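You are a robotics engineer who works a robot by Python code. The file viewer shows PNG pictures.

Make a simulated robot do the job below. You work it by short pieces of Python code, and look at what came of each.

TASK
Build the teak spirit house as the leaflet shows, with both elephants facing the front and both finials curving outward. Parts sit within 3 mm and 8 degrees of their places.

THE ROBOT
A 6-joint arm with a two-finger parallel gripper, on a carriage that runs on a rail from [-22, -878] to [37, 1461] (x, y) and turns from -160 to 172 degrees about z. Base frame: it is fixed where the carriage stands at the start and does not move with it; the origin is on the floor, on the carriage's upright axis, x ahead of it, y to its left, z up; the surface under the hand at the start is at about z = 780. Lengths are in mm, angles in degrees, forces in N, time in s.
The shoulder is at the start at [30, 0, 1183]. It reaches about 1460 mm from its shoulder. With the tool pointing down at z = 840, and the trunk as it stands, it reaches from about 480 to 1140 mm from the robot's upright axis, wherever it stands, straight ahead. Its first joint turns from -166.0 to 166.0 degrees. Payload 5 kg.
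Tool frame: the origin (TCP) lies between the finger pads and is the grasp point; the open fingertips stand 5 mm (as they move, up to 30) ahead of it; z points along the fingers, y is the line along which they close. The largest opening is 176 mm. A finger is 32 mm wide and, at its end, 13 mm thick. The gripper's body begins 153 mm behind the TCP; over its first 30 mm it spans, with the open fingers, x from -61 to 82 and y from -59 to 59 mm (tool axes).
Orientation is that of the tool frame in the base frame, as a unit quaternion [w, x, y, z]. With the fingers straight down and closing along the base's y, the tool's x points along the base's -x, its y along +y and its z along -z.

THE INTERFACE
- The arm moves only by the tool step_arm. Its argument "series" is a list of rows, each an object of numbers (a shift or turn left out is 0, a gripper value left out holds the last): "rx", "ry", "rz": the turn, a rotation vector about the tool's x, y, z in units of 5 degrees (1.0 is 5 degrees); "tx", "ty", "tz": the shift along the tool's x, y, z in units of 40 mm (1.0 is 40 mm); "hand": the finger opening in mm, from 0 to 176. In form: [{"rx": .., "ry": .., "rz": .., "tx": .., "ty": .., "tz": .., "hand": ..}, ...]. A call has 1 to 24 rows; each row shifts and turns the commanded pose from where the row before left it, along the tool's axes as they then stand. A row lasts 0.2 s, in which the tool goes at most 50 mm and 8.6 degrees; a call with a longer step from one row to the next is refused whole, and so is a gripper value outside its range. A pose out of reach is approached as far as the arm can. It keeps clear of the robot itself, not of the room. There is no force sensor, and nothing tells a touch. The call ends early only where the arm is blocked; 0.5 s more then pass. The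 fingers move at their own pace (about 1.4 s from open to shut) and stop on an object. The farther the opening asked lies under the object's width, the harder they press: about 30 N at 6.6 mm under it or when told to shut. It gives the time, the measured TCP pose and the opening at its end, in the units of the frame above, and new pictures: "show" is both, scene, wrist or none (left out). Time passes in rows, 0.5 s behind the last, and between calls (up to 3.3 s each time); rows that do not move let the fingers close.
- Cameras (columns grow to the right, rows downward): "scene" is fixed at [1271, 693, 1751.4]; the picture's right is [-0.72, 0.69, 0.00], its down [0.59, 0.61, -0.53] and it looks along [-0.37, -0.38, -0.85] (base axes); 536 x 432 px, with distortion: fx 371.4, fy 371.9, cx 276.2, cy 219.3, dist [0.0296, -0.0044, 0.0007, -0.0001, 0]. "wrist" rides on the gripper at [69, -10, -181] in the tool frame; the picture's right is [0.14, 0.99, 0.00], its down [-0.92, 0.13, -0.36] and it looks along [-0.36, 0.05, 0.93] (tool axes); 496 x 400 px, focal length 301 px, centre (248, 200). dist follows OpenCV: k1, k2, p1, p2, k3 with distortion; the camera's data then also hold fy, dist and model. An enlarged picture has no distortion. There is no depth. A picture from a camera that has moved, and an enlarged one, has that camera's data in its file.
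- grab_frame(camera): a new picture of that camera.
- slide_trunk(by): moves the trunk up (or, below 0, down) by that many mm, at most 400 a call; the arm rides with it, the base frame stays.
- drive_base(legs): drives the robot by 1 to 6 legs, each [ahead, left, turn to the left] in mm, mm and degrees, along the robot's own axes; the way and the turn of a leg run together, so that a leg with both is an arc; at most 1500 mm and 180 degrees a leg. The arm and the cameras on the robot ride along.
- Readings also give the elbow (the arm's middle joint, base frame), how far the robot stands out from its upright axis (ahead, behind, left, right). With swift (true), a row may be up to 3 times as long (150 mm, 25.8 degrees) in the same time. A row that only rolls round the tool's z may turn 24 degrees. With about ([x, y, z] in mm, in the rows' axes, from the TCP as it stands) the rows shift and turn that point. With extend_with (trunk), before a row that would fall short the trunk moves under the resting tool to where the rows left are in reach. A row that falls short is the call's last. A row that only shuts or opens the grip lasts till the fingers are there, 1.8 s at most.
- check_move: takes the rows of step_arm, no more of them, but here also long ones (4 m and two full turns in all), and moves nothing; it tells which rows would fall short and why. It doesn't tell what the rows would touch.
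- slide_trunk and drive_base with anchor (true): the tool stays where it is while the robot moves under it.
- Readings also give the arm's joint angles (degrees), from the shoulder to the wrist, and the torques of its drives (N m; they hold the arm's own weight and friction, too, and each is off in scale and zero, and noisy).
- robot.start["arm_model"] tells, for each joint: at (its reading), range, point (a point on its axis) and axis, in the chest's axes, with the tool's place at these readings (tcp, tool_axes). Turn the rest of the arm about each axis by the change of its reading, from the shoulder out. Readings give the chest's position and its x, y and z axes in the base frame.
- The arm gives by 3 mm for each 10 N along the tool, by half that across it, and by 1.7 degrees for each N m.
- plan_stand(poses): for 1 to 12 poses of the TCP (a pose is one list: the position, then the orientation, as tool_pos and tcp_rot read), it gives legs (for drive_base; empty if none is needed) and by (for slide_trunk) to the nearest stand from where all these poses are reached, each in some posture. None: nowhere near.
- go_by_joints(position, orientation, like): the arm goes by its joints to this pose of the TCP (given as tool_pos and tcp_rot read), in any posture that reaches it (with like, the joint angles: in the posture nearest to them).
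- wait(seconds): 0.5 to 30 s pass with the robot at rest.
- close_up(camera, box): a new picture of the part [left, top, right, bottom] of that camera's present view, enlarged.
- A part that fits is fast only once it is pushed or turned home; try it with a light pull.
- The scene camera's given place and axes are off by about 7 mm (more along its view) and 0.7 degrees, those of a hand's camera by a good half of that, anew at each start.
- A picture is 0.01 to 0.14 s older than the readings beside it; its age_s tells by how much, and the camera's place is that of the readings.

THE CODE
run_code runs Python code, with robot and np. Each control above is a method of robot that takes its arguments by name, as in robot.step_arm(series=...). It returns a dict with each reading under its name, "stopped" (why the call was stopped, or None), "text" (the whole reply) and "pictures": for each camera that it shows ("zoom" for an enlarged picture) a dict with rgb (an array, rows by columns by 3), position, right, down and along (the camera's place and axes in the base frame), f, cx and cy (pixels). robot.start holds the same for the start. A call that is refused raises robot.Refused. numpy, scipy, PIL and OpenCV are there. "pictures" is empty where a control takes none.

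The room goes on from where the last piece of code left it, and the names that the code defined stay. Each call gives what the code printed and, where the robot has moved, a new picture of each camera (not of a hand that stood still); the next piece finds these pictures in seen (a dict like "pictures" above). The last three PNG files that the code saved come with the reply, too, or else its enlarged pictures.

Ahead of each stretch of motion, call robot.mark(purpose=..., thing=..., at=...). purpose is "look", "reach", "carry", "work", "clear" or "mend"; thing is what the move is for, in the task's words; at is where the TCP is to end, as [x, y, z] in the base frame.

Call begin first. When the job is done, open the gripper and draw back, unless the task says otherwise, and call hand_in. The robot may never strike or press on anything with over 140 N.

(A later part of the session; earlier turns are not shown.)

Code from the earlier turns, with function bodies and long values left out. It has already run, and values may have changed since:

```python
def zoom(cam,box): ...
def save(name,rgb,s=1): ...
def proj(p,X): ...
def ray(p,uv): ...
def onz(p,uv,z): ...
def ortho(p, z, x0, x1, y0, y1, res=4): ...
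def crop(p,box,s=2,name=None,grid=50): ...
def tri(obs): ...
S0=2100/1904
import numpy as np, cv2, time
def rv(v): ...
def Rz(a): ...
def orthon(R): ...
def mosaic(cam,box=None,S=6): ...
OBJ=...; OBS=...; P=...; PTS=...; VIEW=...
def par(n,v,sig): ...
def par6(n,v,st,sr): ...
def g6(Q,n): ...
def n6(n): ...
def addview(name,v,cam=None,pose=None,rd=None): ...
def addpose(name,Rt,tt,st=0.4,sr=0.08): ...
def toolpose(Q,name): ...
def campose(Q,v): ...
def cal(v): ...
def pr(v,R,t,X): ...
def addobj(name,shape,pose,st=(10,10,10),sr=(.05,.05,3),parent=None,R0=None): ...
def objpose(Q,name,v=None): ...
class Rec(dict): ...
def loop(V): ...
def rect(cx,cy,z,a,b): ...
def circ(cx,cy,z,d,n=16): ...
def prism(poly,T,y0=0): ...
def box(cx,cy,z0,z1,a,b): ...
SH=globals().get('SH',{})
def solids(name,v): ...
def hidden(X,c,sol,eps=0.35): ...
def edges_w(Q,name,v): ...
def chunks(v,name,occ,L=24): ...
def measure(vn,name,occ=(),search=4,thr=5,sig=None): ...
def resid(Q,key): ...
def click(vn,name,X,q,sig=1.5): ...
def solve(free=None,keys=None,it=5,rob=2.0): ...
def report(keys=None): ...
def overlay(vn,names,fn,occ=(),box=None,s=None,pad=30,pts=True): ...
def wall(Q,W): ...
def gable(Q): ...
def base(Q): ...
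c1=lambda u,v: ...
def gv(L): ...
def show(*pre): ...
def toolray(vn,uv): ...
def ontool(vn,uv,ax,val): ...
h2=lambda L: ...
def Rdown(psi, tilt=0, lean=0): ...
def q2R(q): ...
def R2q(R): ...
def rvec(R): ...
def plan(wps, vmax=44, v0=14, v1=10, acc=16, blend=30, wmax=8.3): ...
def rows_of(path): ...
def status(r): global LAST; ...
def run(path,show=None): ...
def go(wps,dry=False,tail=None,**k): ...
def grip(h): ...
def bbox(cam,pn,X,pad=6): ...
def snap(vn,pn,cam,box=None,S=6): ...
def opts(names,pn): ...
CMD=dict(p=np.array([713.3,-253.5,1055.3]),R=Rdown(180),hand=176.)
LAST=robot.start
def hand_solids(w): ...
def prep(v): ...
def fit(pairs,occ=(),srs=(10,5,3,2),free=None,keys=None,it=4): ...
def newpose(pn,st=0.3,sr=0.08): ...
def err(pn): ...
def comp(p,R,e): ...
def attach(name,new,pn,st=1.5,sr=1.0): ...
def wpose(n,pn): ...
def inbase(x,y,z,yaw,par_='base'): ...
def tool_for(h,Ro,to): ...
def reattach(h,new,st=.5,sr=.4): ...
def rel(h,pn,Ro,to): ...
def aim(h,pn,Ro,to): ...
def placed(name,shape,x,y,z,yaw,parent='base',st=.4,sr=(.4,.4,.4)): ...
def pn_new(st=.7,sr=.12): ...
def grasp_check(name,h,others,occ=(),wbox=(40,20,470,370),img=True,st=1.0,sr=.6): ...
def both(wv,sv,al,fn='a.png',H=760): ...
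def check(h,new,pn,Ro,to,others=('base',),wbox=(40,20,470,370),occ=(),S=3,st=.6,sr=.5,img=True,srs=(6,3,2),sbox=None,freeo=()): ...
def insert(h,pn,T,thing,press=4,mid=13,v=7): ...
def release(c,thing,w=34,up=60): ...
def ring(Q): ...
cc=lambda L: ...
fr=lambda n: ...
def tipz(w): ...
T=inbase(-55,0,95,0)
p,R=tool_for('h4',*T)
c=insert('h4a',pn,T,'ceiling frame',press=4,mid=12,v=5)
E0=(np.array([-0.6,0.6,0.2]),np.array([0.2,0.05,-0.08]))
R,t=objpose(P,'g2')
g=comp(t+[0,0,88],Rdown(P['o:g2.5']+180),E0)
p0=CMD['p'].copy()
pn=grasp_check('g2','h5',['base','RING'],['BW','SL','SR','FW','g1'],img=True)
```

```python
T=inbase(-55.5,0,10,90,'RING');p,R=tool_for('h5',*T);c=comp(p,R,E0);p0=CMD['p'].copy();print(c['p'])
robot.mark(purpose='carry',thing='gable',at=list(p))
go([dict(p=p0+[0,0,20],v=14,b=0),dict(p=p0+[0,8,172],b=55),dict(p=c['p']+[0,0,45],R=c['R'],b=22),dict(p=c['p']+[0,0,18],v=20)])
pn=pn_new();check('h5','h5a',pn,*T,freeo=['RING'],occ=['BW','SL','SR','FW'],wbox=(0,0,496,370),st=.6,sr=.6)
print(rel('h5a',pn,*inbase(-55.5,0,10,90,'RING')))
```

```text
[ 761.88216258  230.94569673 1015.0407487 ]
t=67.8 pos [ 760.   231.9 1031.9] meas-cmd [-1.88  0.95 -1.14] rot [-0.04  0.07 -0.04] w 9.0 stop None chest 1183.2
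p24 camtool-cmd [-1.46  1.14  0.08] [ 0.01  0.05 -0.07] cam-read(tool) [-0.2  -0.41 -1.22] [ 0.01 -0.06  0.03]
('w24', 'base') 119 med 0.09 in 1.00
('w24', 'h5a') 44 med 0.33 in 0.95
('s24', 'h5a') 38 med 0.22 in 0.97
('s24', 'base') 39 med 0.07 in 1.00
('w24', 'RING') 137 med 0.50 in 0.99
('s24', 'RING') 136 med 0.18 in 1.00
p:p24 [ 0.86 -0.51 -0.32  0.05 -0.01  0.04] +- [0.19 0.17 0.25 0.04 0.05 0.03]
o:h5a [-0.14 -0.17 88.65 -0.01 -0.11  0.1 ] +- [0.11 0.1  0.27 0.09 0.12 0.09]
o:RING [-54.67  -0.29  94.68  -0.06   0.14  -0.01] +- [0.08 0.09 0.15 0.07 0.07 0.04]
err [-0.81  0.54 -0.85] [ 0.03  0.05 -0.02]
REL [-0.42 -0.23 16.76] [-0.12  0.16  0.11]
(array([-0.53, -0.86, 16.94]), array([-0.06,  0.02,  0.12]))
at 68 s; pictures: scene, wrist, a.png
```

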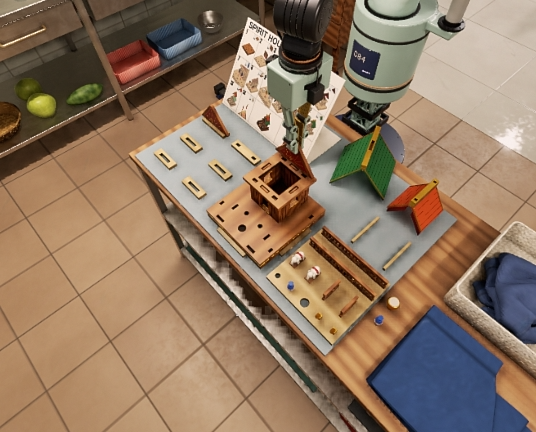

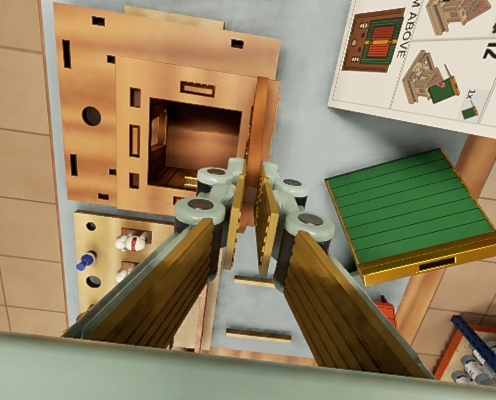

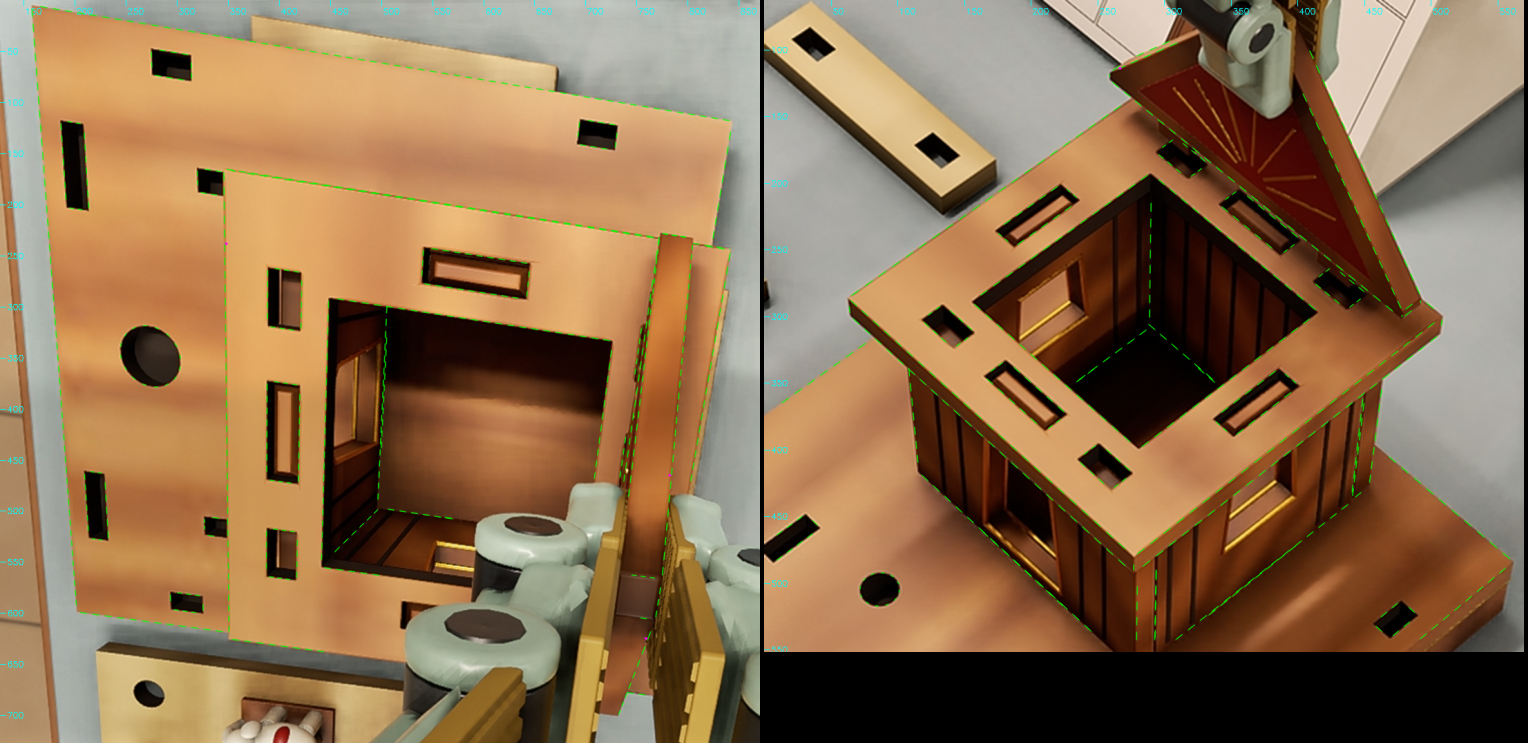

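```python
prep(snap('w24g',pn,'wrist',[310,135,496,345],5))
T=inbase(-55.5,0,10,90,'RING')
c=insert('h5a',pn,T,'gable',press=4,mid=11,v=6)
pn=pn_new();check('h5a','h5b',pn,*T,freeo=['RING'],occ=['BW','SL','SR','FW'],wbox=(0,0,496,370))
print(rel('h5b',pn,*inbase(-55.5,0,10,90,'RING')))
save('b.png',VIEW['w24g']['rgb'])
```

```text
t=69.0 pos [ 760.9  232.3 1015.3] meas-cmd [-1.5   0.59  3.2 ] rot [-0.02  0.01  0.08] w 9.0 stop None chest 1183.3
p25 camtool-cmd [-1.05 -0.21  3.12] [ 0.15 -0.1  -0.01] cam-read(tool) [ 0.79 -0.47  0.07] [ 0.11 -0.17  0.08]
('w25', 'base') 119 med 0.08 in 1.00
('w25', 'h5b') 44 med 0.38 in 0.98
('s25', 'h5b') 38 med 0.26 in 0.95
('s25', 'base') 36 med 0.07 in 1.00
('w25', 'RING') 145 med 0.50 in 0.96
('s25', 'RING') 126 med 0.16 in 1.00
p:p25 [ 0.16 -0.25  0.3  -0.02  0.02  0.06] +- [0.17 0.16 0.24 0.04 0.05 0.03]
o:h5b [-0.25 -0.12 88.87  0.02 -0.14  0.15] +- [0.11 0.1  0.27 0.09 0.12 0.09]
o:RING [-54.72  -0.17  94.58  -0.04   0.07   0.07] +- [0.08 0.09 0.15 0.07 0.08 0.04]
err [-1.11 -0.06  3.46] [ 0.04 -0.03  0.1 ]
REL [-0.22 -0.48  0.11] [ 0.04 -0.06  0.17]
(array([-0.14, -0.52,  0.28]), array([0.02, 0.01, 0.09]))
at 69 s; pictures: scene, wrist, a.png, b.png
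```

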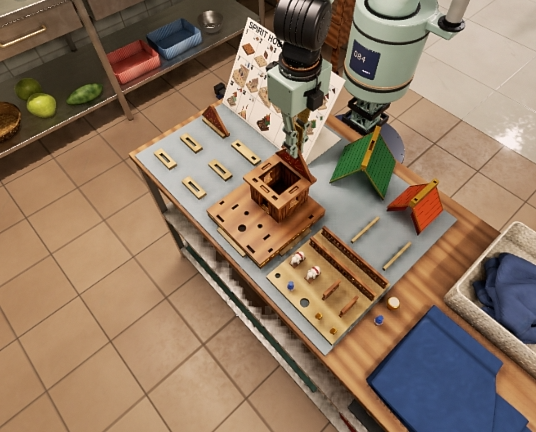

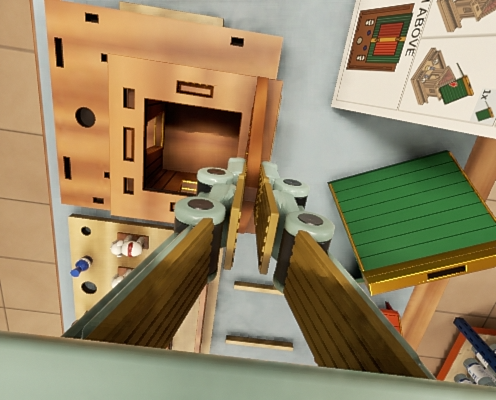

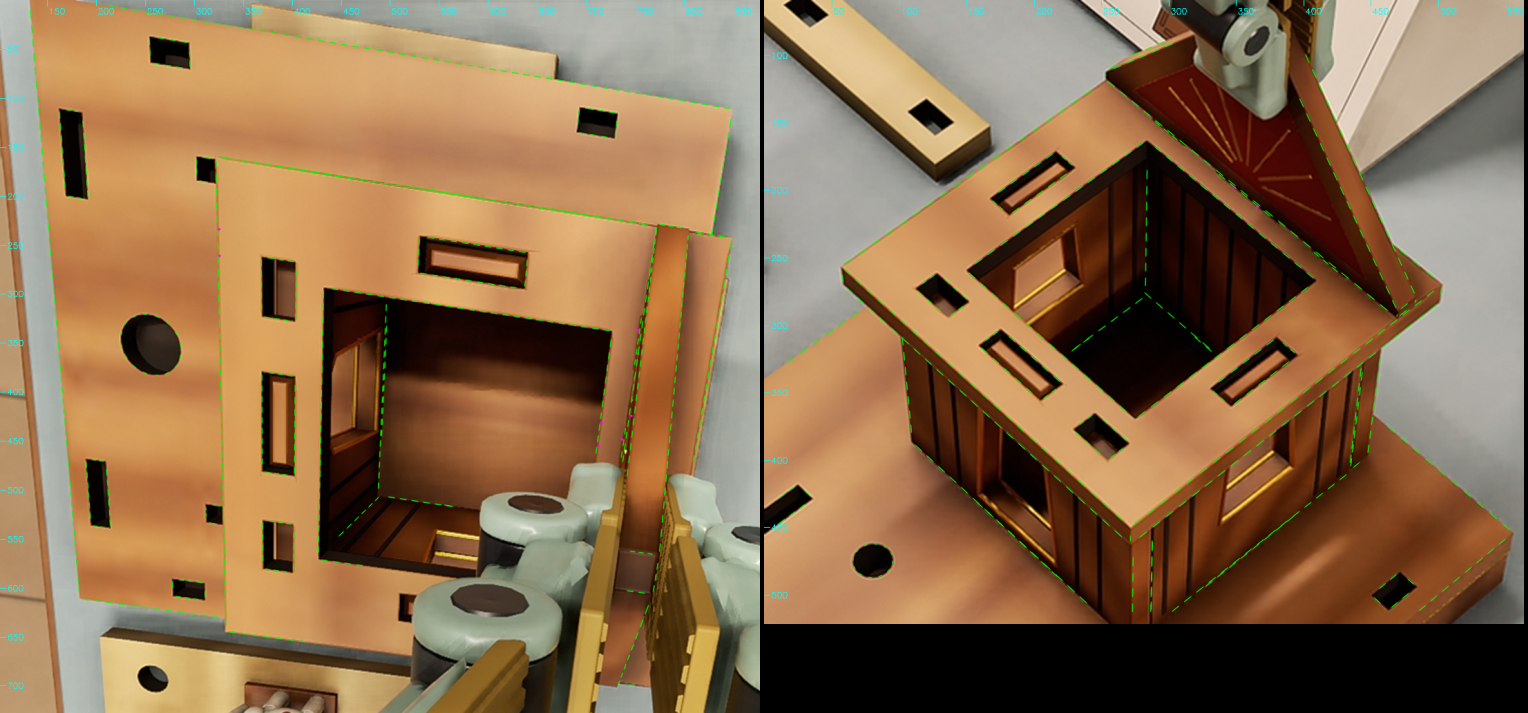

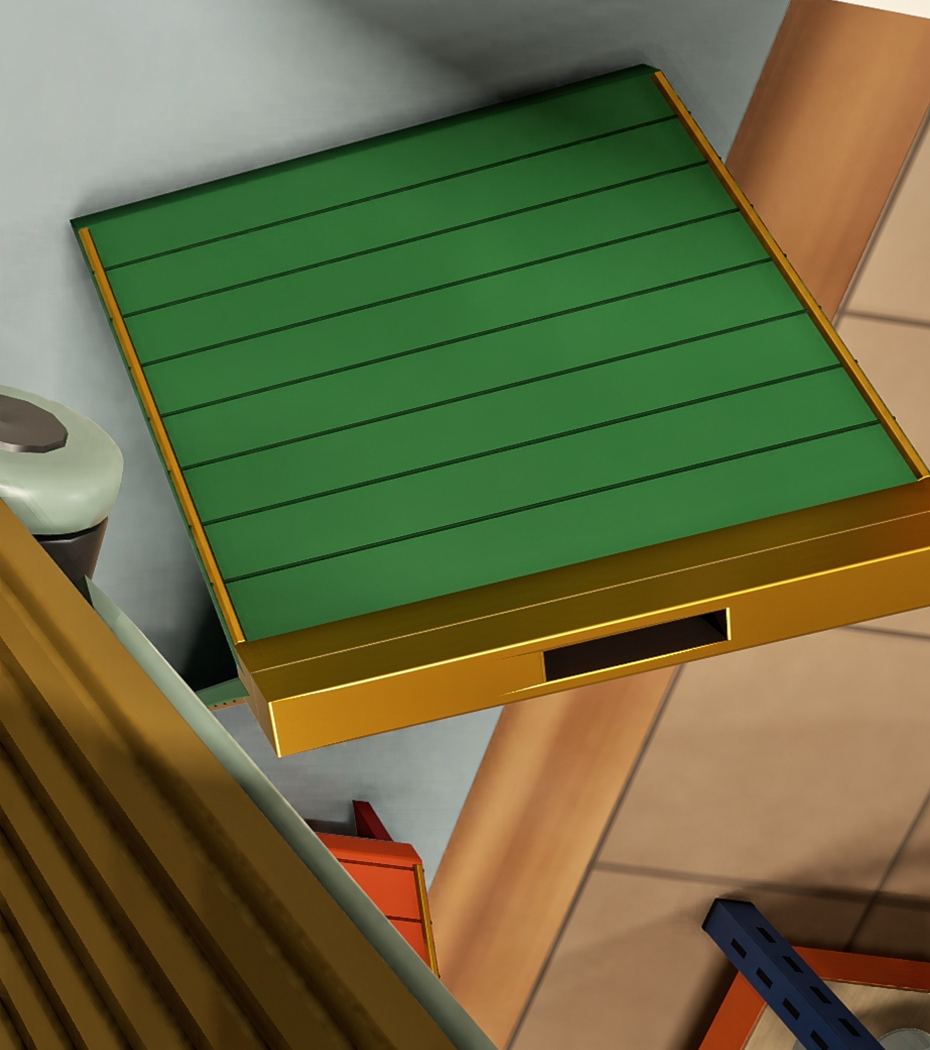

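```python
release(c,'gable');placed('GB','gable',-55.5,0,10,90,'RING')
R,t=objpose(P,'g1');g=comp(t+[0,0,88],Rdown(P['o:g1.5']+180),(np.array([-0.5,0.2,0.5]),np.array([0.25,0.1,-0.05])));p0=CMD['p'].copy()
robot.mark(purpose='reach',thing='gable',at=list(g['p']))
go([dict(p=p0+[0,0,60],b=22,v=30),dict(p=[g['p'][0],60,p0[2]+50],b=80),dict(p=g['p']+[0,0,95],R=g['R'],b=40),dict(p=g['p'],v=26)],tail=[0])
pn=grasp_check('g1','h6',['base'],[],img=False)
assert 7<LAST['gripper_width']<11
T=inbase(55.5,0,10,90,'RING');p,R=tool_for('h6',*T);c=comp(p,R,E0);p0=CMD['p'].copy();print(c['p'])
robot.mark(purpose='carry',thing='gable',at=list(p))
go([dict(p=p0+[0,0,20],v=14,b=0),dict(p=p0+[0,5,90],b=35),dict(p=[c['p'][0]-3,30,c['p'][2]+50],R=c['R'],b=70),dict(p=c['p']+[0,0,45],b=22),dict(p=c['p']+[0,0,18],v=20)])
pn=pn_new();check('h6','h6a',pn,*T,freeo=['RING','GB'],occ=['BW','SL','SR','FW'],wbox=(0,0,496,370),st=.6,sr=.6)
print(rel('h6a',pn,*inbase(55.5,0,10,90,'RING')))
```

```text
t=69.9 pos [ 761.4  231.7 1015.3] meas-cmd [-1.   -0.01  0.7 ] rot [-0.02  0.01  0.08] w 34.1 stop None chest 1183.2
t=74.4 pos [ 747.  -161.2  887.6] meas-cmd [0.01 1.29 0.06] rot [-0.07  0.43  0.02] w 8.9 stop None chest 1183.2
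p26 camtool-cmd [-1.34  2.84  0.26] [ 0.13  0.37 -0.17] cam-read(tool) [-1.52  1.39 -0.2 ] [ 0.06 -0.2   0.18]
('w26', 'h6') 45 med 0.56 in 0.93
('s26', 'h6') 28 med 0.27 in 0.96
p:p26 [ 0.45 -0.32 -0.01  0.02 -0.06  0.04] +- [0.33 0.54 0.57 0.11 0.11 0.1 ]
o:h6 [ 0.81 -0.19 87.21  0.47  0.01  0.02] +- [0.12 0.11 0.59 0.1  0.17 0.09]
err [-0.21  1.75  0.15] [ 0.05  0.34 -0.04]
(array([ 746.58, -161.86,  800.48]), array([ 0.44, -0.03]), np.float64(88.69))
[ 872.48363847  230.43806171 1013.250347  ]
t=78.1 pos [ 871.4  232.  1032.8] meas-cmd [-1.08  1.56  1.55] rot [-0.   -0.    0.01] w 8.9 stop None chest 1183.2
p27 camtool-cmd [-1.69  0.2   2.11] [ 0.05  0.06 -0.18] cam-read(tool) [ 1.38  0.58 -0.55] [-0.07 -0.05  0.19]
('w27', 'base') 129 med 0.13 in 1.00
('w27', 'h6a') 44 med 0.51 in 0.95
('s27', 'h6a') 36 med 0.31 in 0.97
('s27', 'base') 37 med 0.07 in 1.00
('w27', 'RING') 97 med 0.35 in 0.95
('s27', 'RING') 90 med 0.20 in 1.00
('w27', 'GB') 61 med 0.29 in 0.89
('s27', 'GB') 45 med 0.13 in 0.93
p:p27 [ 0.82 -0.31 -0.5   0.05  0.07  0.04] +- [0.16 0.18 0.13 0.05 0.04 0.03]
o:h6a [ 0.79 -0.15 87.7   0.47 -0.02  0.07] +- [0.11 0.11 0.29 0.09 0.13 0.09]
o:RING [-54.66  -0.15  94.68  -0.03   0.11   0.04] +- [0.09 0.11 0.18 0.1  0.08 0.05]
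o:GB [-55.6   -0.47  10.45  -0.16   0.06  90.12] +- [0.12 0.12 0.17 0.12 0.13 0.11]
err [-0.57  0.57  1.33] [ 0.07  0.1  -0.04]
REL [-0.08 -0.21 18.65] [-0.09  0.05  0.09]
(array([-0.16, -0.2 , 18.6 ]), array([-0.11,  0.  ,  0.12]))
at 78 s; pictures: scene, wrist, a.png
```

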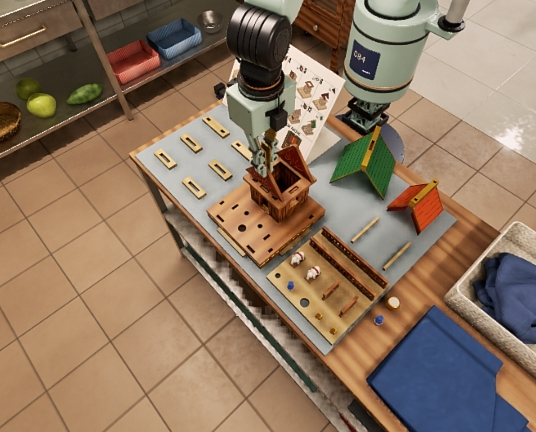

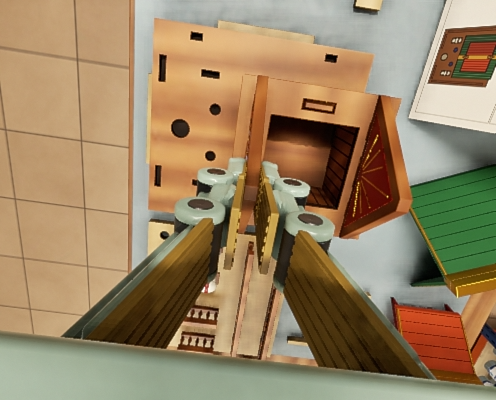

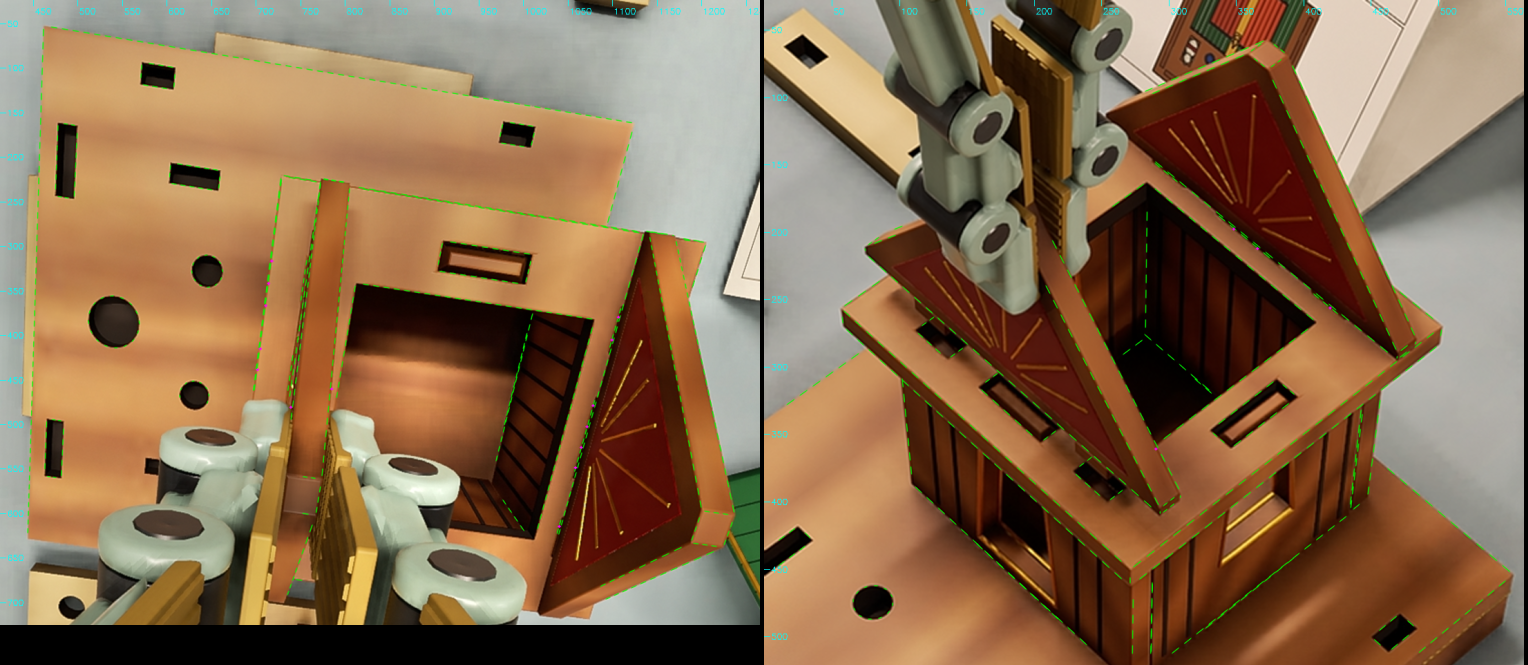

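```python
prep(snap('w27r',pn,'wrist',[370,150,496,385],5))
T=inbase(55.5,0,10.3,90,'RING')
c=insert('h6a',pn,T,'gable',press=4,mid=11,v=6)
pn=pn_new();check('h6a','h6b',pn,*T,freeo=['RING'],occ=['BW','SL','SR','FW','GB'],wbox=(0,0,496,370))
print(rel('h6b',pn,*inbase(55.5,0,10,90,'RING')))
prep(snap('w21v','p28' if 0 else pn,'wrist',[120,200,220,340],4))
A=crop(VIEW['s0'],[890,1540,1090,1720],3.6,grid=25);B=crop(VIEW['s0'],[1490,1700,1710,1910],3.09,grid=25)
save('b.png',np.concatenate([A[:648],B[:648]],1))
save('c.png',VIEW['w14']['rgb'][620:980,1020:1290],3)
```

```text
t=79.1 pos [ 872.3  232.1 1014.8] meas-cmd [-0.33  1.64  5.84] rot [-0.11  0.01  0.14] w 8.9 stop None chest 1183.4
p28 camtool-cmd [-0.92  0.66  6.51] [0.19 0.09 0.04] cam-read(tool) [ 0.99  0.57 -0.66] [-0.09 -0.3   0.1 ]
('w28', 'base') 131 med 0.11 in 1.00
('w28', 'h6b') 47 med 0.54 in 0.98
('s28', 'h6b') 36 med 0.35 in 1.00
('s28', 'base') 37 med 0.06 in 1.00
('w28', 'RING') 104 med 0.34 in 0.97
('s28', 'RING') 82 med 0.22 in 1.00
p:p28 [ 0.49 -1.08 -0.64  0.01  0.05  0.  ] +- [0.16 0.18 0.13 0.05 0.04 0.03]
o:h6b [ 0.62  0.02 87.93  0.55 -0.09  0.12] +- [0.11 0.1  0.3  0.09 0.13 0.08]
o:RING [-54.64  -0.16  94.44   0.06   0.16  -0.03] +- [0.11 0.11 0.19 0.12 0.09 0.06]
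err [-0.14  0.07  5.53] [0.05 0.1  0.09]
REL [ 0.28 -0.36 -0.03] [0.05 0.07 0.17]
(array([ 0.26, -0.27,  0.55]), array([-0.04,  0.02,  0.24]))
at 79 s; pictures: scene, wrist, a.png, b.png, c.png
```

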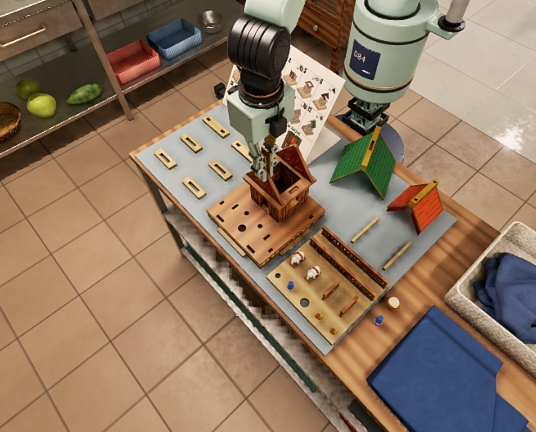

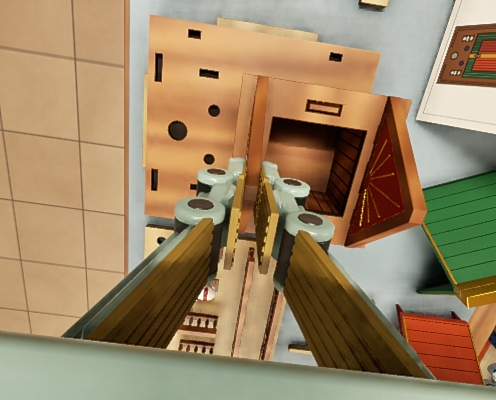

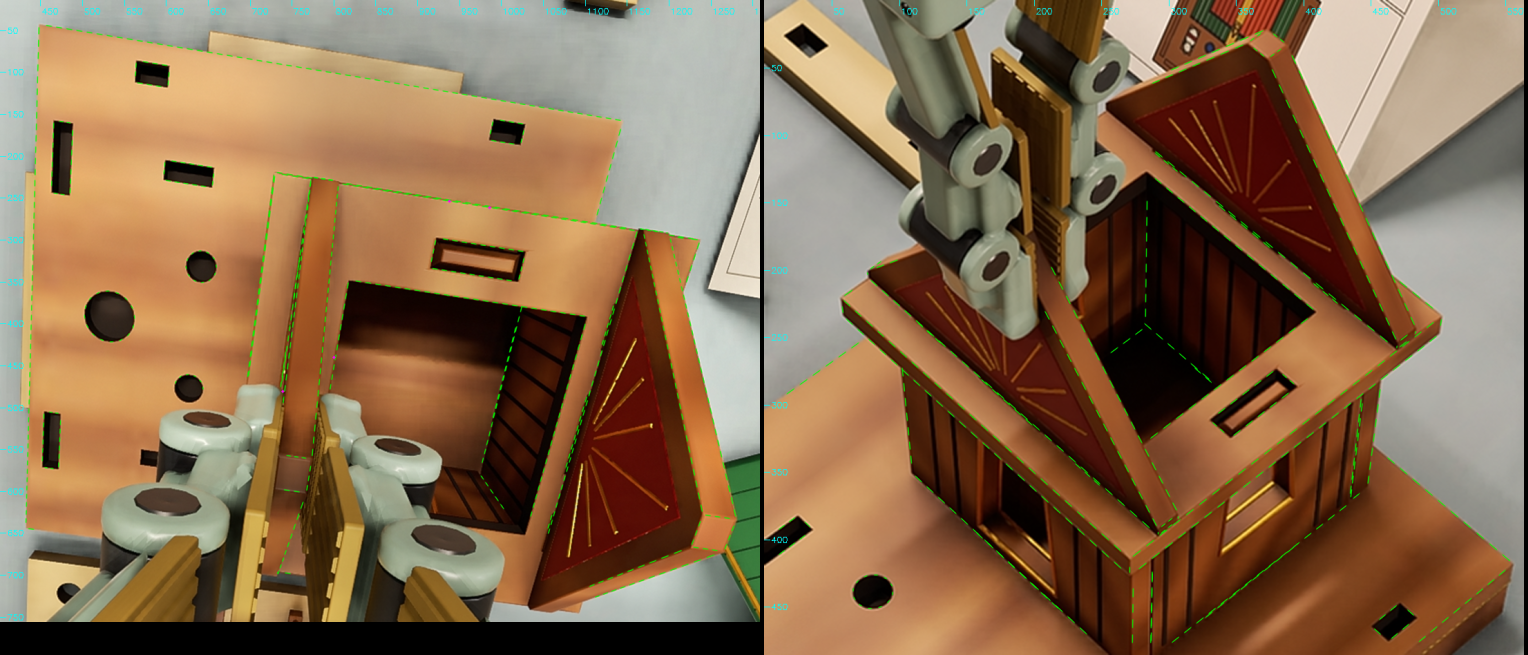

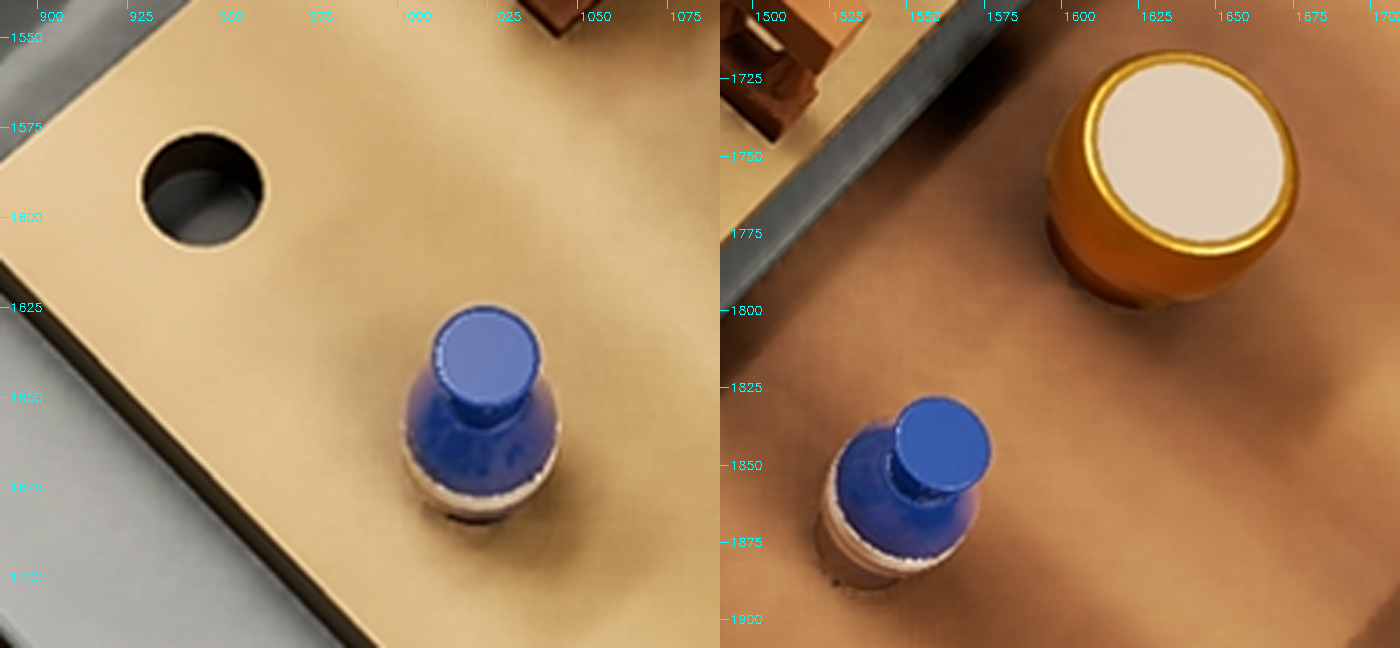

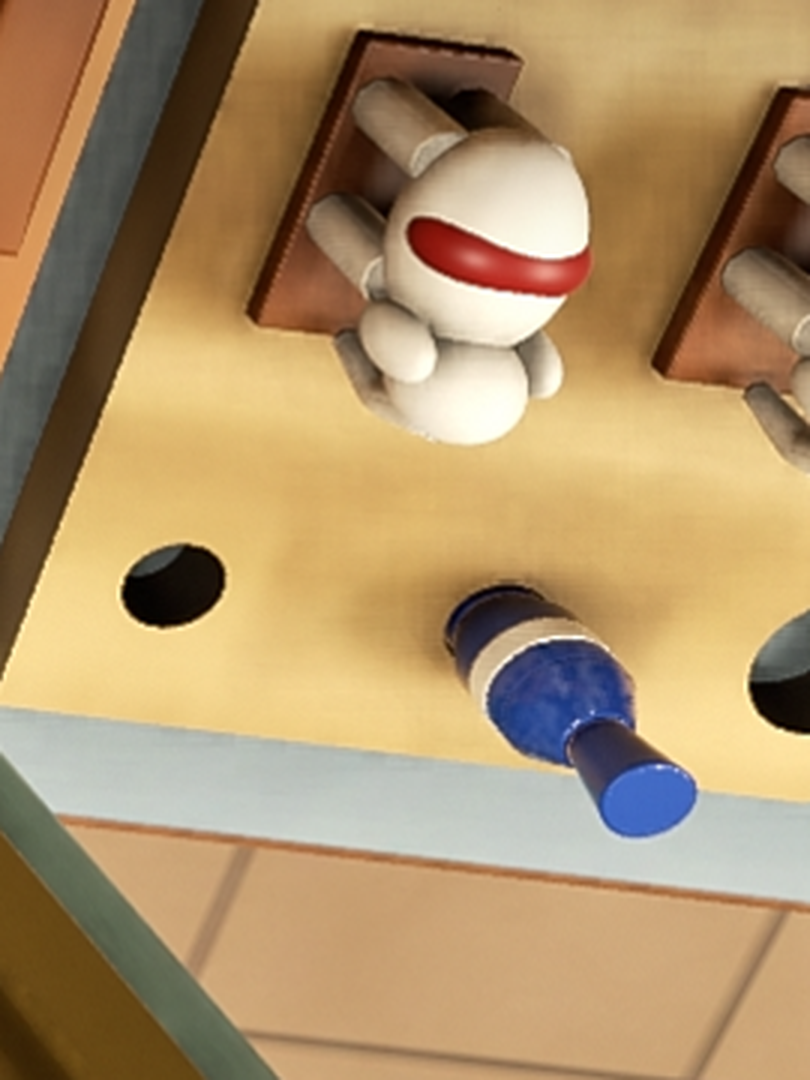

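```python
placed('GF','gable',55.5,0,10.3,90,'RING')
s0=cal('s0');w14=cal('w14');w11=cal('w11t');w19=cal('w19')
a=lambda u,v:(890+u/3.6-.36,1540+v/3.6-.36);b=lambda u,v:(1490+(u-720)/3.09-.34,1700+v/3.09-.34);cw=lambda u,v:(1020+u/3-.33,620+v/3-.33)
print('vase top',tri([(s0,a(485,355)),(w14,cw(648,800))]));print('hole',tri([(s0,a(203,189)),(w14,cw(173,585))]))
print('pot top',tri([(s0,b(1191,153)),(w19,np.array((944,864))/.8))]))
c2=lambda u,v:(850+u/1.6-.19,1260+v/1.6-.19);ct=lambda u,v:(u/.9,560+v/.9)
for n,(p,q) in {'el2 plate+-':((408,556),(219,669)),'el2 plate-+':((573,505),(349,535)),'el2 band':((515,478),(335,640)),'el2 head':((464,520),(307,697)),
 'rail1 top--':((602,52),(183,168)),'rail1 top+-':((582,67),(181,197)),'rail2 top--':((483,153),(122,380)),'rail2 top+-':((462,170),(120,411)),
 'short1 top--':((742,562),(611,587)),'short1 top-+':((760,579),(657,609)),'short1 top+-':((588,708),(527,808)),'short1 top++':((608,724),(563,813)),'short1 bot+-':((575,749),(469,735)),
 'fin1 tip':((519,912),(599,1061)),'fin2 tip':((660,1057),(780,1083)),'big hole':((410,790),(329,822)),'tray--':((579,86),(107,53))}.items():
    X,e=tri([(s0,c2(*p)),(w11,ct(*q))]);print(n,X.round(1),round(e,1))
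for n,uv in dict(mat1=(85,793)).items(): print(tri([(s0,np.array(uv)*S0),(cal('w1'),np.array((268,98))/.9)]),tri([(s0,np.array((51,782))*S0),(cal('w1'),np.array((251,10))/.9)]))
crop(VIEW['w19'],[1050,920,1290,1110],4,'a.png');
Lw=cal('w0');save('b.png',VIEW['w0']['rgb'][0:300,300:1064],2)
```

```text
Traceback (most recent call last):
  File "code42", line 5
    print('pot top',tri([(s0,b(1191,153)),(w19,np.array((944,864))/.8))]))
                                                                      ^
SyntaxError: closing parenthesis ')' does not match opening parenthesis '['
at 79 s; pictures: none, as the robot has not moved
```

```python
placed('GF','gable',55.5,0,10.3,90,'RING')
s0=cal('s0');w14=cal('w14');w11=cal('w11t');w19=cal('w19')
a=lambda u,v:(890+u/3.6-.36,1540+v/3.6-.36);b=lambda u,v:(1490+(u-720)/3.09-.34,1700+v/3.09-.34);cw=lambda u,v:(1020+u/3-.33,620+v/3-.33)
print('vase top',tri([(s0,a(485,355)),(w14,cw(648,800))]));print('hole',tri([(s0,a(203,189)),(w14,cw(173,585))]))
print('pot top',tri([(s0,b(1191,153)),(w19,np.array((944,864))/.8)]))
c2=lambda u,v:(850+u/1.6-.19,1260+v/1.6-.19);ct=lambda u,v:(u/.9,560+v/.9)
for n,(p,q) in {'el2 plate+-':((408,556),(219,669)),'el2 plate-+':((573,505),(349,535)),'el2 band':((515,478),(335,640)),'el2 head':((464,520),(307,697)),
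 'rail1 top--':((602,52),(183,168)),'rail1 top+-':((582,67),(181,197)),'rail2 top--':((483,153),(122,380)),'rail2 top+-':((462,170),(120,411)),
 'short1 top--':((742,562),(611,587)),'short1 top-+':((760,579),(657,609)),'short1 top+-':((588,708),(527,808)),'short1 top++':((608,724),(563,813)),'short1 bot+-':((575,749),(469,735)),
 'fin1 tip':((519,912),(599,1061)),'fin2 tip':((660,1057),(780,1083)),'big hole':((410,790),(329,822)),'tray--':((579,86),(107,53))}.items():
    X,e=tri([(s0,c2(*p)),(w11,ct(*q))]);print(n,X.round(1),round(e,1))
print(tri([(s0,np.array((85,793))*S0),(cal('w1'),np.array((268,98))/.9)]),tri([(s0,np.array((51,782))*S0),(cal('w1'),np.array((251,10))/.9)]))
crop(VIEW['w19'],[1050,920,1290,1110],4,'a.png');
save('b.png',VIEW['w0']['rgb'][0:300,300:1064],2)
```

```text
vase top (array([986.83979969, 446.95242631, 835.90420142]), np.float64(0.019152783609692164))
hole (array([985.54413118, 397.1108686 , 799.84752328]), np.float64(0.0995573869510379))
pot top (array([824.65360669, 662.54854523, 812.93018983]), np.float64(0.051677692787728984))
el2 plate+- [939.7 453.  801.7] 0.1
el2 plate-+ [894.6 475.4 802.2] 0.3
el2 band [911.4 464.5 829.9] 0.2
el2 head [929.9 463.1 828.3] 0.2
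rail1 top-- [797.4 391.8 839.5] 1.0
rail1 top+- [804.4 392.  839.6] 0.3
rail2 top-- [846.7 390.7 839. ] 0.5
rail2 top+- [854.7 391.1 839.4] 0.5
short1 top-- [886.4 525.2 832.8] 0.3
short1 top-+ [888.6 533.2 838.5] 0.3
short1 top+- [949.4 524.5 837.4] 0.5
short1 top++ [948.9 532.  839.2] 0.3
short1 bot+- [949.1 525.2 806.5] 0.4
fin1 tip [1009.2  552.3  859.5] 0.3
fin2 tip [1010.5  601.5  859.6] 0.3
big hole [988.  500.3 799.5] 0.2
tray-- [783.  382.3 791.2] 3.3
(array([1023.07640331, -253.02090323,  785.91985069]), np.float64(0.3801628856869231)) (array([1031.30650199, -282.58199128,  778.52862278]), np.float64(0.06127412090820253))
at 79 s; pictures: a.png, b.png
```

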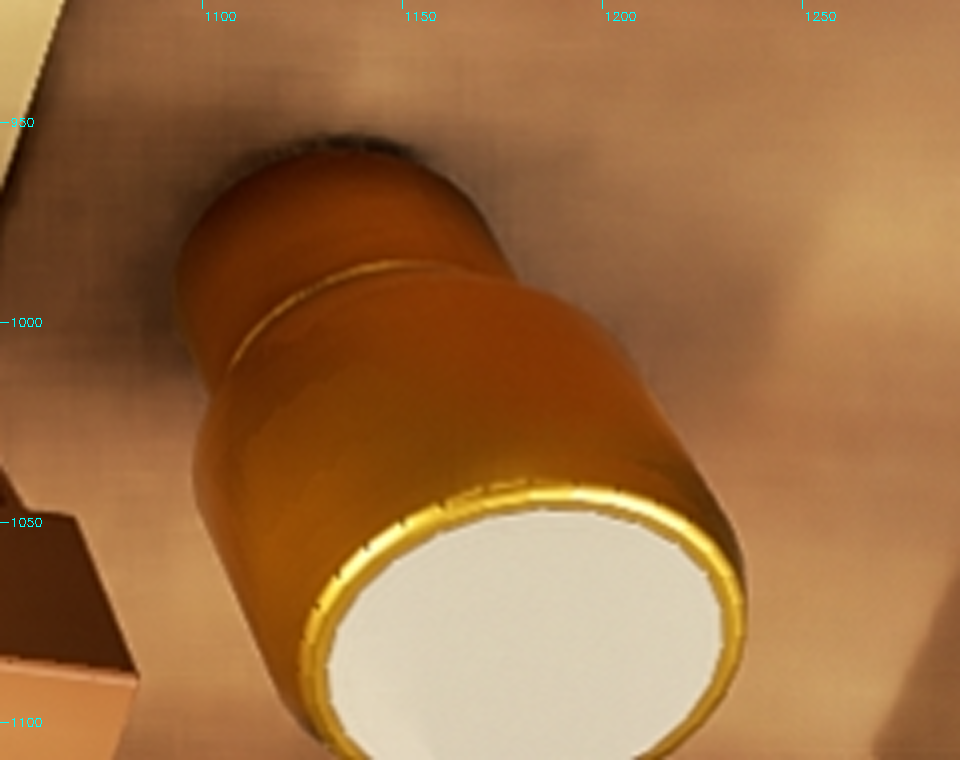

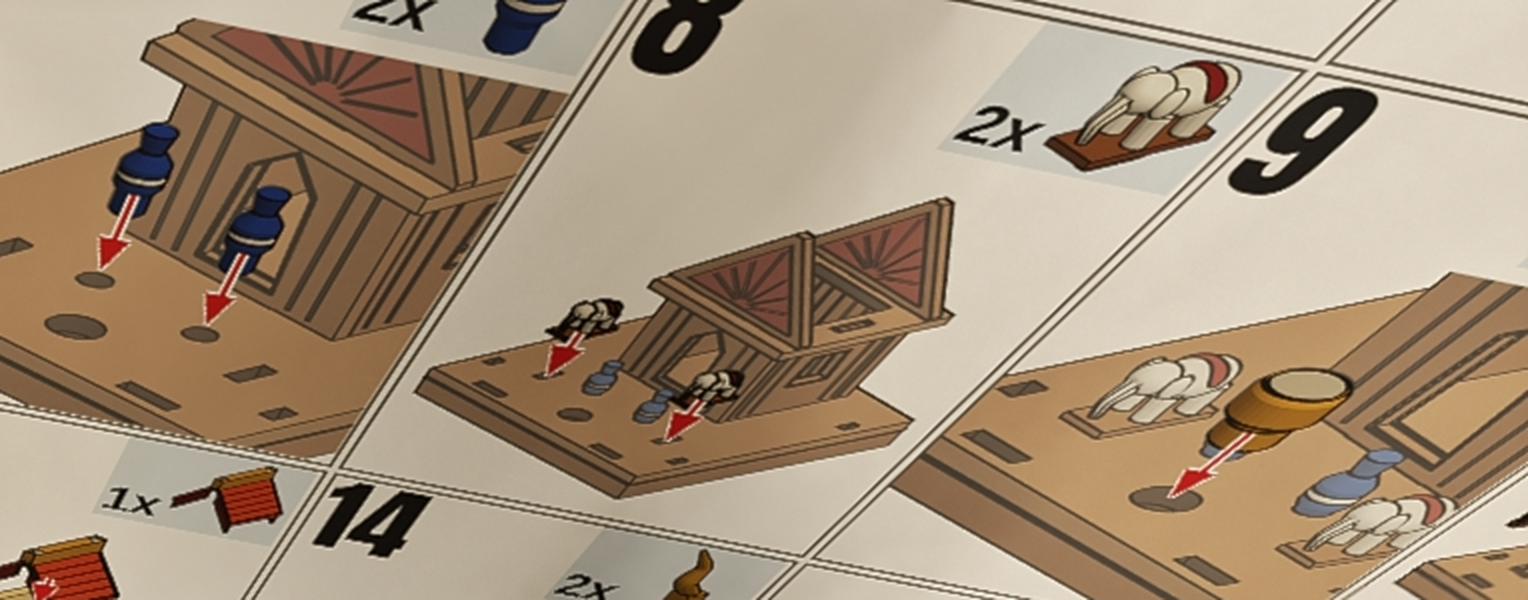

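```python
VD={}
def edges_w(Q,name,v):
    R,t=objpose(Q,name,v);sh=OBJ[name]['shape']
    if sh in VD:
        c=(campose(Q,v)[1]-t)@R if 'cam' in v else np.array([100,100,500.])
        return SH[sh](Q,c)[0]@R.T+t
    return SH[sh](Q)[0]@R.T+t
def revolve(prof,rings,c,n=20):
    E=[];S=[]
    a=np.arange(n)*2*np.pi/n
    for (r0,z0),(r1,z1) in zip(prof[:-1],prof[1:]):
        S.append(np.concatenate([np.stack([r*np.cos(a),r*np.sin(a),np.full(n,z)],1) for r,z in((r0,z0),(r1,z1))]))
        if c is not None:
            rho=np.hypot(c[0],c[1]);ph=np.arctan2(c[1],c[0]);k=(r0+(r1-r0)/(z1-z0)*(c[2]-z0))/rho
            if abs(k)<.97:
                for s in(-1,1):
                    t=ph+s*np.arccos(k);E.append([[[r0*np.cos(t),r0*np.sin(t),z0],[r1*np.cos(t),r1*np.sin(t),z1]]])
            else: E+=[[[[0,0,z0],[0,0,z1]]]]*2
    for r,z in rings: E.append(circ(0,0,z,2*r*.994,n))
    return np.concatenate(E),S
for n,v,sg in [('rp',7,.3),('zp',13,2),('rb',9.3,1),('z1',20,3),('z2',27,3),('rn',4.2,1),('zn',37,3),('rt',6,1),('H',50,1)]: par('v.'+n,v,sg)
def vase(Q,c=None):
    q=lambda n:Q['v.'+n]
    return revolve([(q('rp'),0),(q('rp'),q('zp')),(q('rb'),q('z1')),(q('rb'),q('z2')),(q('rn'),q('zn')),(q('rt'),q('H'))],[(q('rt'),q('H')),(q('rb'),q('z1')),(q('rb'),q('z2'))],c)
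SH['vase']=vase;VD['vase']=1
for n,v,sg in [('rp',12,.3),('zp',13,2),('rb',15,1),('z1',18,3),('rt',14.5,1),('H',33,1),('ri',12.6,1)]: par('k.'+n,v,sg)
def pot(Q,c=None):
    q=lambda n:Q['k.'+n]
    return revolve([(q('rp'),0),(q('rp'),q('zp')),(q('rb'),q('z1')),(q('rt'),q('H'))],[(q('rt'),q('H')),(q('ri'),q('H')+.01),(q('rp'),0),(q('rp'),q('zp'))],c,24)
SH['pot']=pot;VD['pot']=1
for n,v,sg in [('Lx',224,5),('Ly',244,5),('hx',90,4),('h1',-105,4),('h2',0,4),('d1',15.5,1),('d2',25.5,1)]: par('t.'+n,v,sg)
def tray(Q):
    q=lambda n:Q['t.'+n]
    return np.concatenate([rect(0,0,0,q('Lx'),q('Ly')),circ(q('hx'),q('h1'),0,q('d1'),12),circ(q('hx'),q('h2'),0,q('d2'))]),[box(0,0,-14,0,q('Lx'),q('Ly'))[1]]
SH['tray']=tray
X=onz(s0,np.array([c2(579,86),c2(1231,618),c2(672,1188),c2(42,541)]),799.8);print(X)
addobj('tray','tray',[*X.mean(0)[:2],799.8,0,0,-1.4],st=(5,5,.5))
click('s0','tray',lambda Q:[[a*Q['t.Lx']/2,b*Q['t.Ly']/2,0] for a,b in[(-1,-1),(-1,1),(1,1),(1,-1)]]+[[Q['t.hx'],Q['t.h1'],0],[Q['t.hx'],Q['t.h2'],0]],[c2(579,86),c2(1231,618),c2(672,1188),c2(42,541),c2(154,532),c2(410,790)])
fr=lambda n:n.startswith(('t.','o:tray'));solve(free=fr,keys=[('s0','tray','pt')]);PTS.pop(('s0','tray','pt'))
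ks=[(v,'tray') for v in('s0','w11t','w14','w15','w3','w24','w19')];fit(ks,['base','ring'],srs=(4,2),free=fr,keys=ks);show('t.','o:tray');report([k for k in ks if k in OBS])
addobj('v1','vase',[986.8,447,785.9,0,0,0],(3,3,.3),(.5,.5,0))
X=onz(s0,np.array(b(942,443)),829.8);print(X)
addobj('v2','vase',[X[0],X[1],779.8,0,0,0],(3,3,.2),(.05,.05,0))
addobj('pot','pot',[824.6,662.5,779.8,0,0,0],(3,3,.2),(.05,.05,0))
ks=[('s0','v1'),('w14','v1'),('w15','v1'),('w21','v1'),('w3','v1'),('w4','v1'),('s0','v2'),('s0','pot'),('w19','pot')]
fit(ks,['tray'],srs=(6,4,3,2),free=lambda n:n.startswith(('v.','k.','o:v1','o:v2','o:pot')),keys=ks);show('v.','k.','o:v1','o:v2','o:pot');report([k for k in ks if k in OBS])
def tiles(L,fn,H=500,occ=()):
    I=[overlay(v,o if isinstance(o,list) else [o],None,occ=occ,pad=14,s=8) for v,o in L];I=[cv2.resize(i,None,fx=H/i.shape[0],fy=H/i.shape[0],interpolation=cv2.INTER_AREA) for i in I];save(fn,np.concatenate(I,1))
tiles([('w14','v1'),('w4','v1'),('s0','v2')],'a.png',occ=['tray']);tiles([('s0','pot'),('w19','pot')],'b.png')
```

```text
[[ 790.00904912  382.99126206  799.8       ]
 [ 786.80546578  626.38003113  799.8       ]
 [1016.46352102  620.28131495  799.8       ]
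 [1010.24546212  377.03157627  799.8       ]]
t.Lx=226.09 t.Ly=244.11 t.hx=87.98 t.h1=-102.06 t.h2=0.98 t.d1=15.16 t.d2=25.25
o:tray [900.15 501.31 799.76  -0.02   0.01  -1.43] +- [0.09 0.05 0.07 0.03 0.03 0.03]
('s0', 'tray') 113 med 0.05 in 1.00
('w11t', 'tray') 23 med 0.15 in 0.96
('w14', 'tray') 24 med 0.05 in 0.96
('w15', 'tray') 16 med 0.32 in 1.00
('w3', 'tray') 20 med 0.31 in 1.00
('w24', 'tray') 25 med 0.17 in 1.00
('w19', 'tray') 7 med 0.09 in 1.00
[889.31977913 663.84773773 829.8       ]
v.rp=7.01 v.zp=12.81 v.rb=9.25 v.z1=17.82 v.z2=27.96 v.rn=4.57 v.zn=41.76 v.rt=6.41 v.H=49.96
k.rp=11.70 k.zp=11.63 k.rb=16.40 k.z1=17.27 k.rt=14.64 k.H=33.71 k.ri=12.86
o:v1 [986.98 447.13 785.94   0.16  -0.22   0.  ] +- [0.2  0.2  0.28 0.29 0.29 0.  ]
o:v2 [889.25 663.83 779.8   -0.     0.     0.  ] +- [0.18 0.09 0.2  0.05 0.05 0.  ]
o:pot [824.92 662.42 779.93   0.01   0.     0.  ] +- [0.06 0.06 0.16 0.05 0.05 0.  ]
('s0', 'v1') 48 med 0.41 in 0.98
('w14', 'v1') 52 med 0.29 in 0.94
('w15', 'v1') 21 med 0.36 in 1.00
('w21', 'v1') 28 med 0.16 in 0.93
('s0', 'v2') 50 med 0.28 in 0.94
('s0', 'pot') 59 med 0.18 in 1.00
('w19', 'pot') 55 med 0.35 in 0.93
Traceback (most recent call last):
  File "code44", line 49, in <module>
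    tiles([('w14','v1'),('w4','v1'),('s0','v2')],'a.png',occ=['tray']);tiles([('s0','pot'),('w19','pot')],'b.png')
    ~~~~~^^^^^^^^^^^^^^^^^^^^^^^^^^^^^^^^^^^^^^^^^^^^^^^^^^^^^^^^^^^^^
  File "code44", line 48, in tiles
    I=[overlay(v,o if isinstance(o,list) else [o],None,occ=occ,pad=14,s=8) for v,o in L];I=[cv2.resize(i,None,fx=H/i.shape[0],fy=H/i.shape[0],interpolation=cv2.INTER_AREA) for i in I];save(fn,np.concatenate(I,1))
       ~~~~~~~^^^^^^^^^^^^^^^^^^^^^^^^^^^^^^^^^^^^^^^^^^^^^^^^^^^^^^^^^^^^
IndexError: too many indices for array: array is 1-dimensional, but 2 were indexed
at 79 s; pictures: none, as the robot has not moved
```

```python
tiles([('w14','v1'),('w21','v1'),('s0','v2')],'a.png',occ=['tray']);tiles([('s0','pot'),('w19','pot')],'b.png')
# clearance model of the hand: point clouds in tool frame
def handpts(w):
    z=tipz(w);y=w/2;out={}
    def bx(x0,x1,y0,y1,z0,z1,d=3.):
        g=[np.linspace(a,b,max(2,int(abs(b-a)/d)+1)) for a,b in((x0,x1),(y0,y1),(z0,z1))]
        X=np.stack(np.meshgrid(*g,indexing='ij'),-1);m=np.zeros(X.shape[:3],bool);m[[0,-1]]=1;m[:,[0,-1]]=1;m[:,:,[0,-1]]=1;return X[m]
    def cyl(yc,zc,r,h):
        a=np.linspace(0,2*np.pi,28);return np.array([[x,yc+r*np.cos(t),zc+r*np.sin(t)] for x in np.linspace(-h,h,15) for t in a])
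    F={'tip':bx(-16,16,y,y+13,z-22,z,2),'distal':bx(-16,16,y,y+20,z-48,z-22),'k1':cyl(y+16.4,z-56,12,22),'mid':bx(-17,17,y,y+27,z-98,z-56),'k2':cyl(y+16.6,z-103,13.5,22)}
    F['link']=np.concatenate([bx(-18,18,-13,13,0,0.1)+[0,(y+16.6)*(1-t)+39*t,(z-103)*(1-t)-173*t] for t in np.linspace(0,1,25)])
    for k,X in F.items(): out[k+'+']=X;out[k+'-']=X*[1,-1,1]
    out['body']=np.concatenate([bx(-61,82,-59,59,-183,-153,4),bx(-70,100,-65,65,-260,-183,6)])
    return out
def clearance(p,R,w,names,top=3):
    res=[];H=handpts(w)
    for n in names:
        for E in solids(n,dict(pose=None)):
            for k,X in H.items():
                res.append((((X@R.T+p)@E[:,:3].T+E[:,3]).max(1).min(),k,n))
    res.sort();seen_=set();o=[]
    for d,k,n in res:
        if (k,n) not in seen_: seen_.add((k,n));o.append((round(float(d),1),k,n))
    return o[:top]
HOUSE=['base','BW','SL','SR','FW','RING','GB','GF']
for tilt in(-16,-12,0,12):
    R=Rdown(178.6,tilt);Ro,to=inbase(50,-30,-14,0);p=to+[0,0,23]-R[:,2]*(29-8)
    print(tilt,R[:,2].round(2),p.round(1),clearance(p,R,30,HOUSE,4))
```

```text
-16 [ 0.28 -0.01 -0.96] [914.8 198.8 850.9] [(-5.1, 'link-', 'RING'), (-5.1, 'link+', 'RING'), (-5.1, 'k2+', 'RING'), (-4.8, 'k2-', 'RING')]
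-12 [ 0.21 -0.01 -0.98] [916.3 198.8 851.3] [(-4.9, 'k2+', 'RING'), (-4.6, 'k2-', 'RING'), (-4.4, 'link+', 'GF'), (-4.1, 'body', 'GF')]
0 [ 0.  0. -1.] [920.6 198.7 851.7] [(-4.0, 'body', 'GF'), (0.3, 'tip-', 'base'), (0.3, 'tip+', 'base'), (9.6, 'k2+', 'RING')]
12 [-0.21  0.01 -0.98] [925.  198.6 851.3] [(-2.9, 'tip-', 'base'), (-2.8, 'tip+', 'base'), (2.8, 'body', 'GF'), (18.7, 'distal-', 'base')]
at 79 s; pictures: a.png, b.png
```

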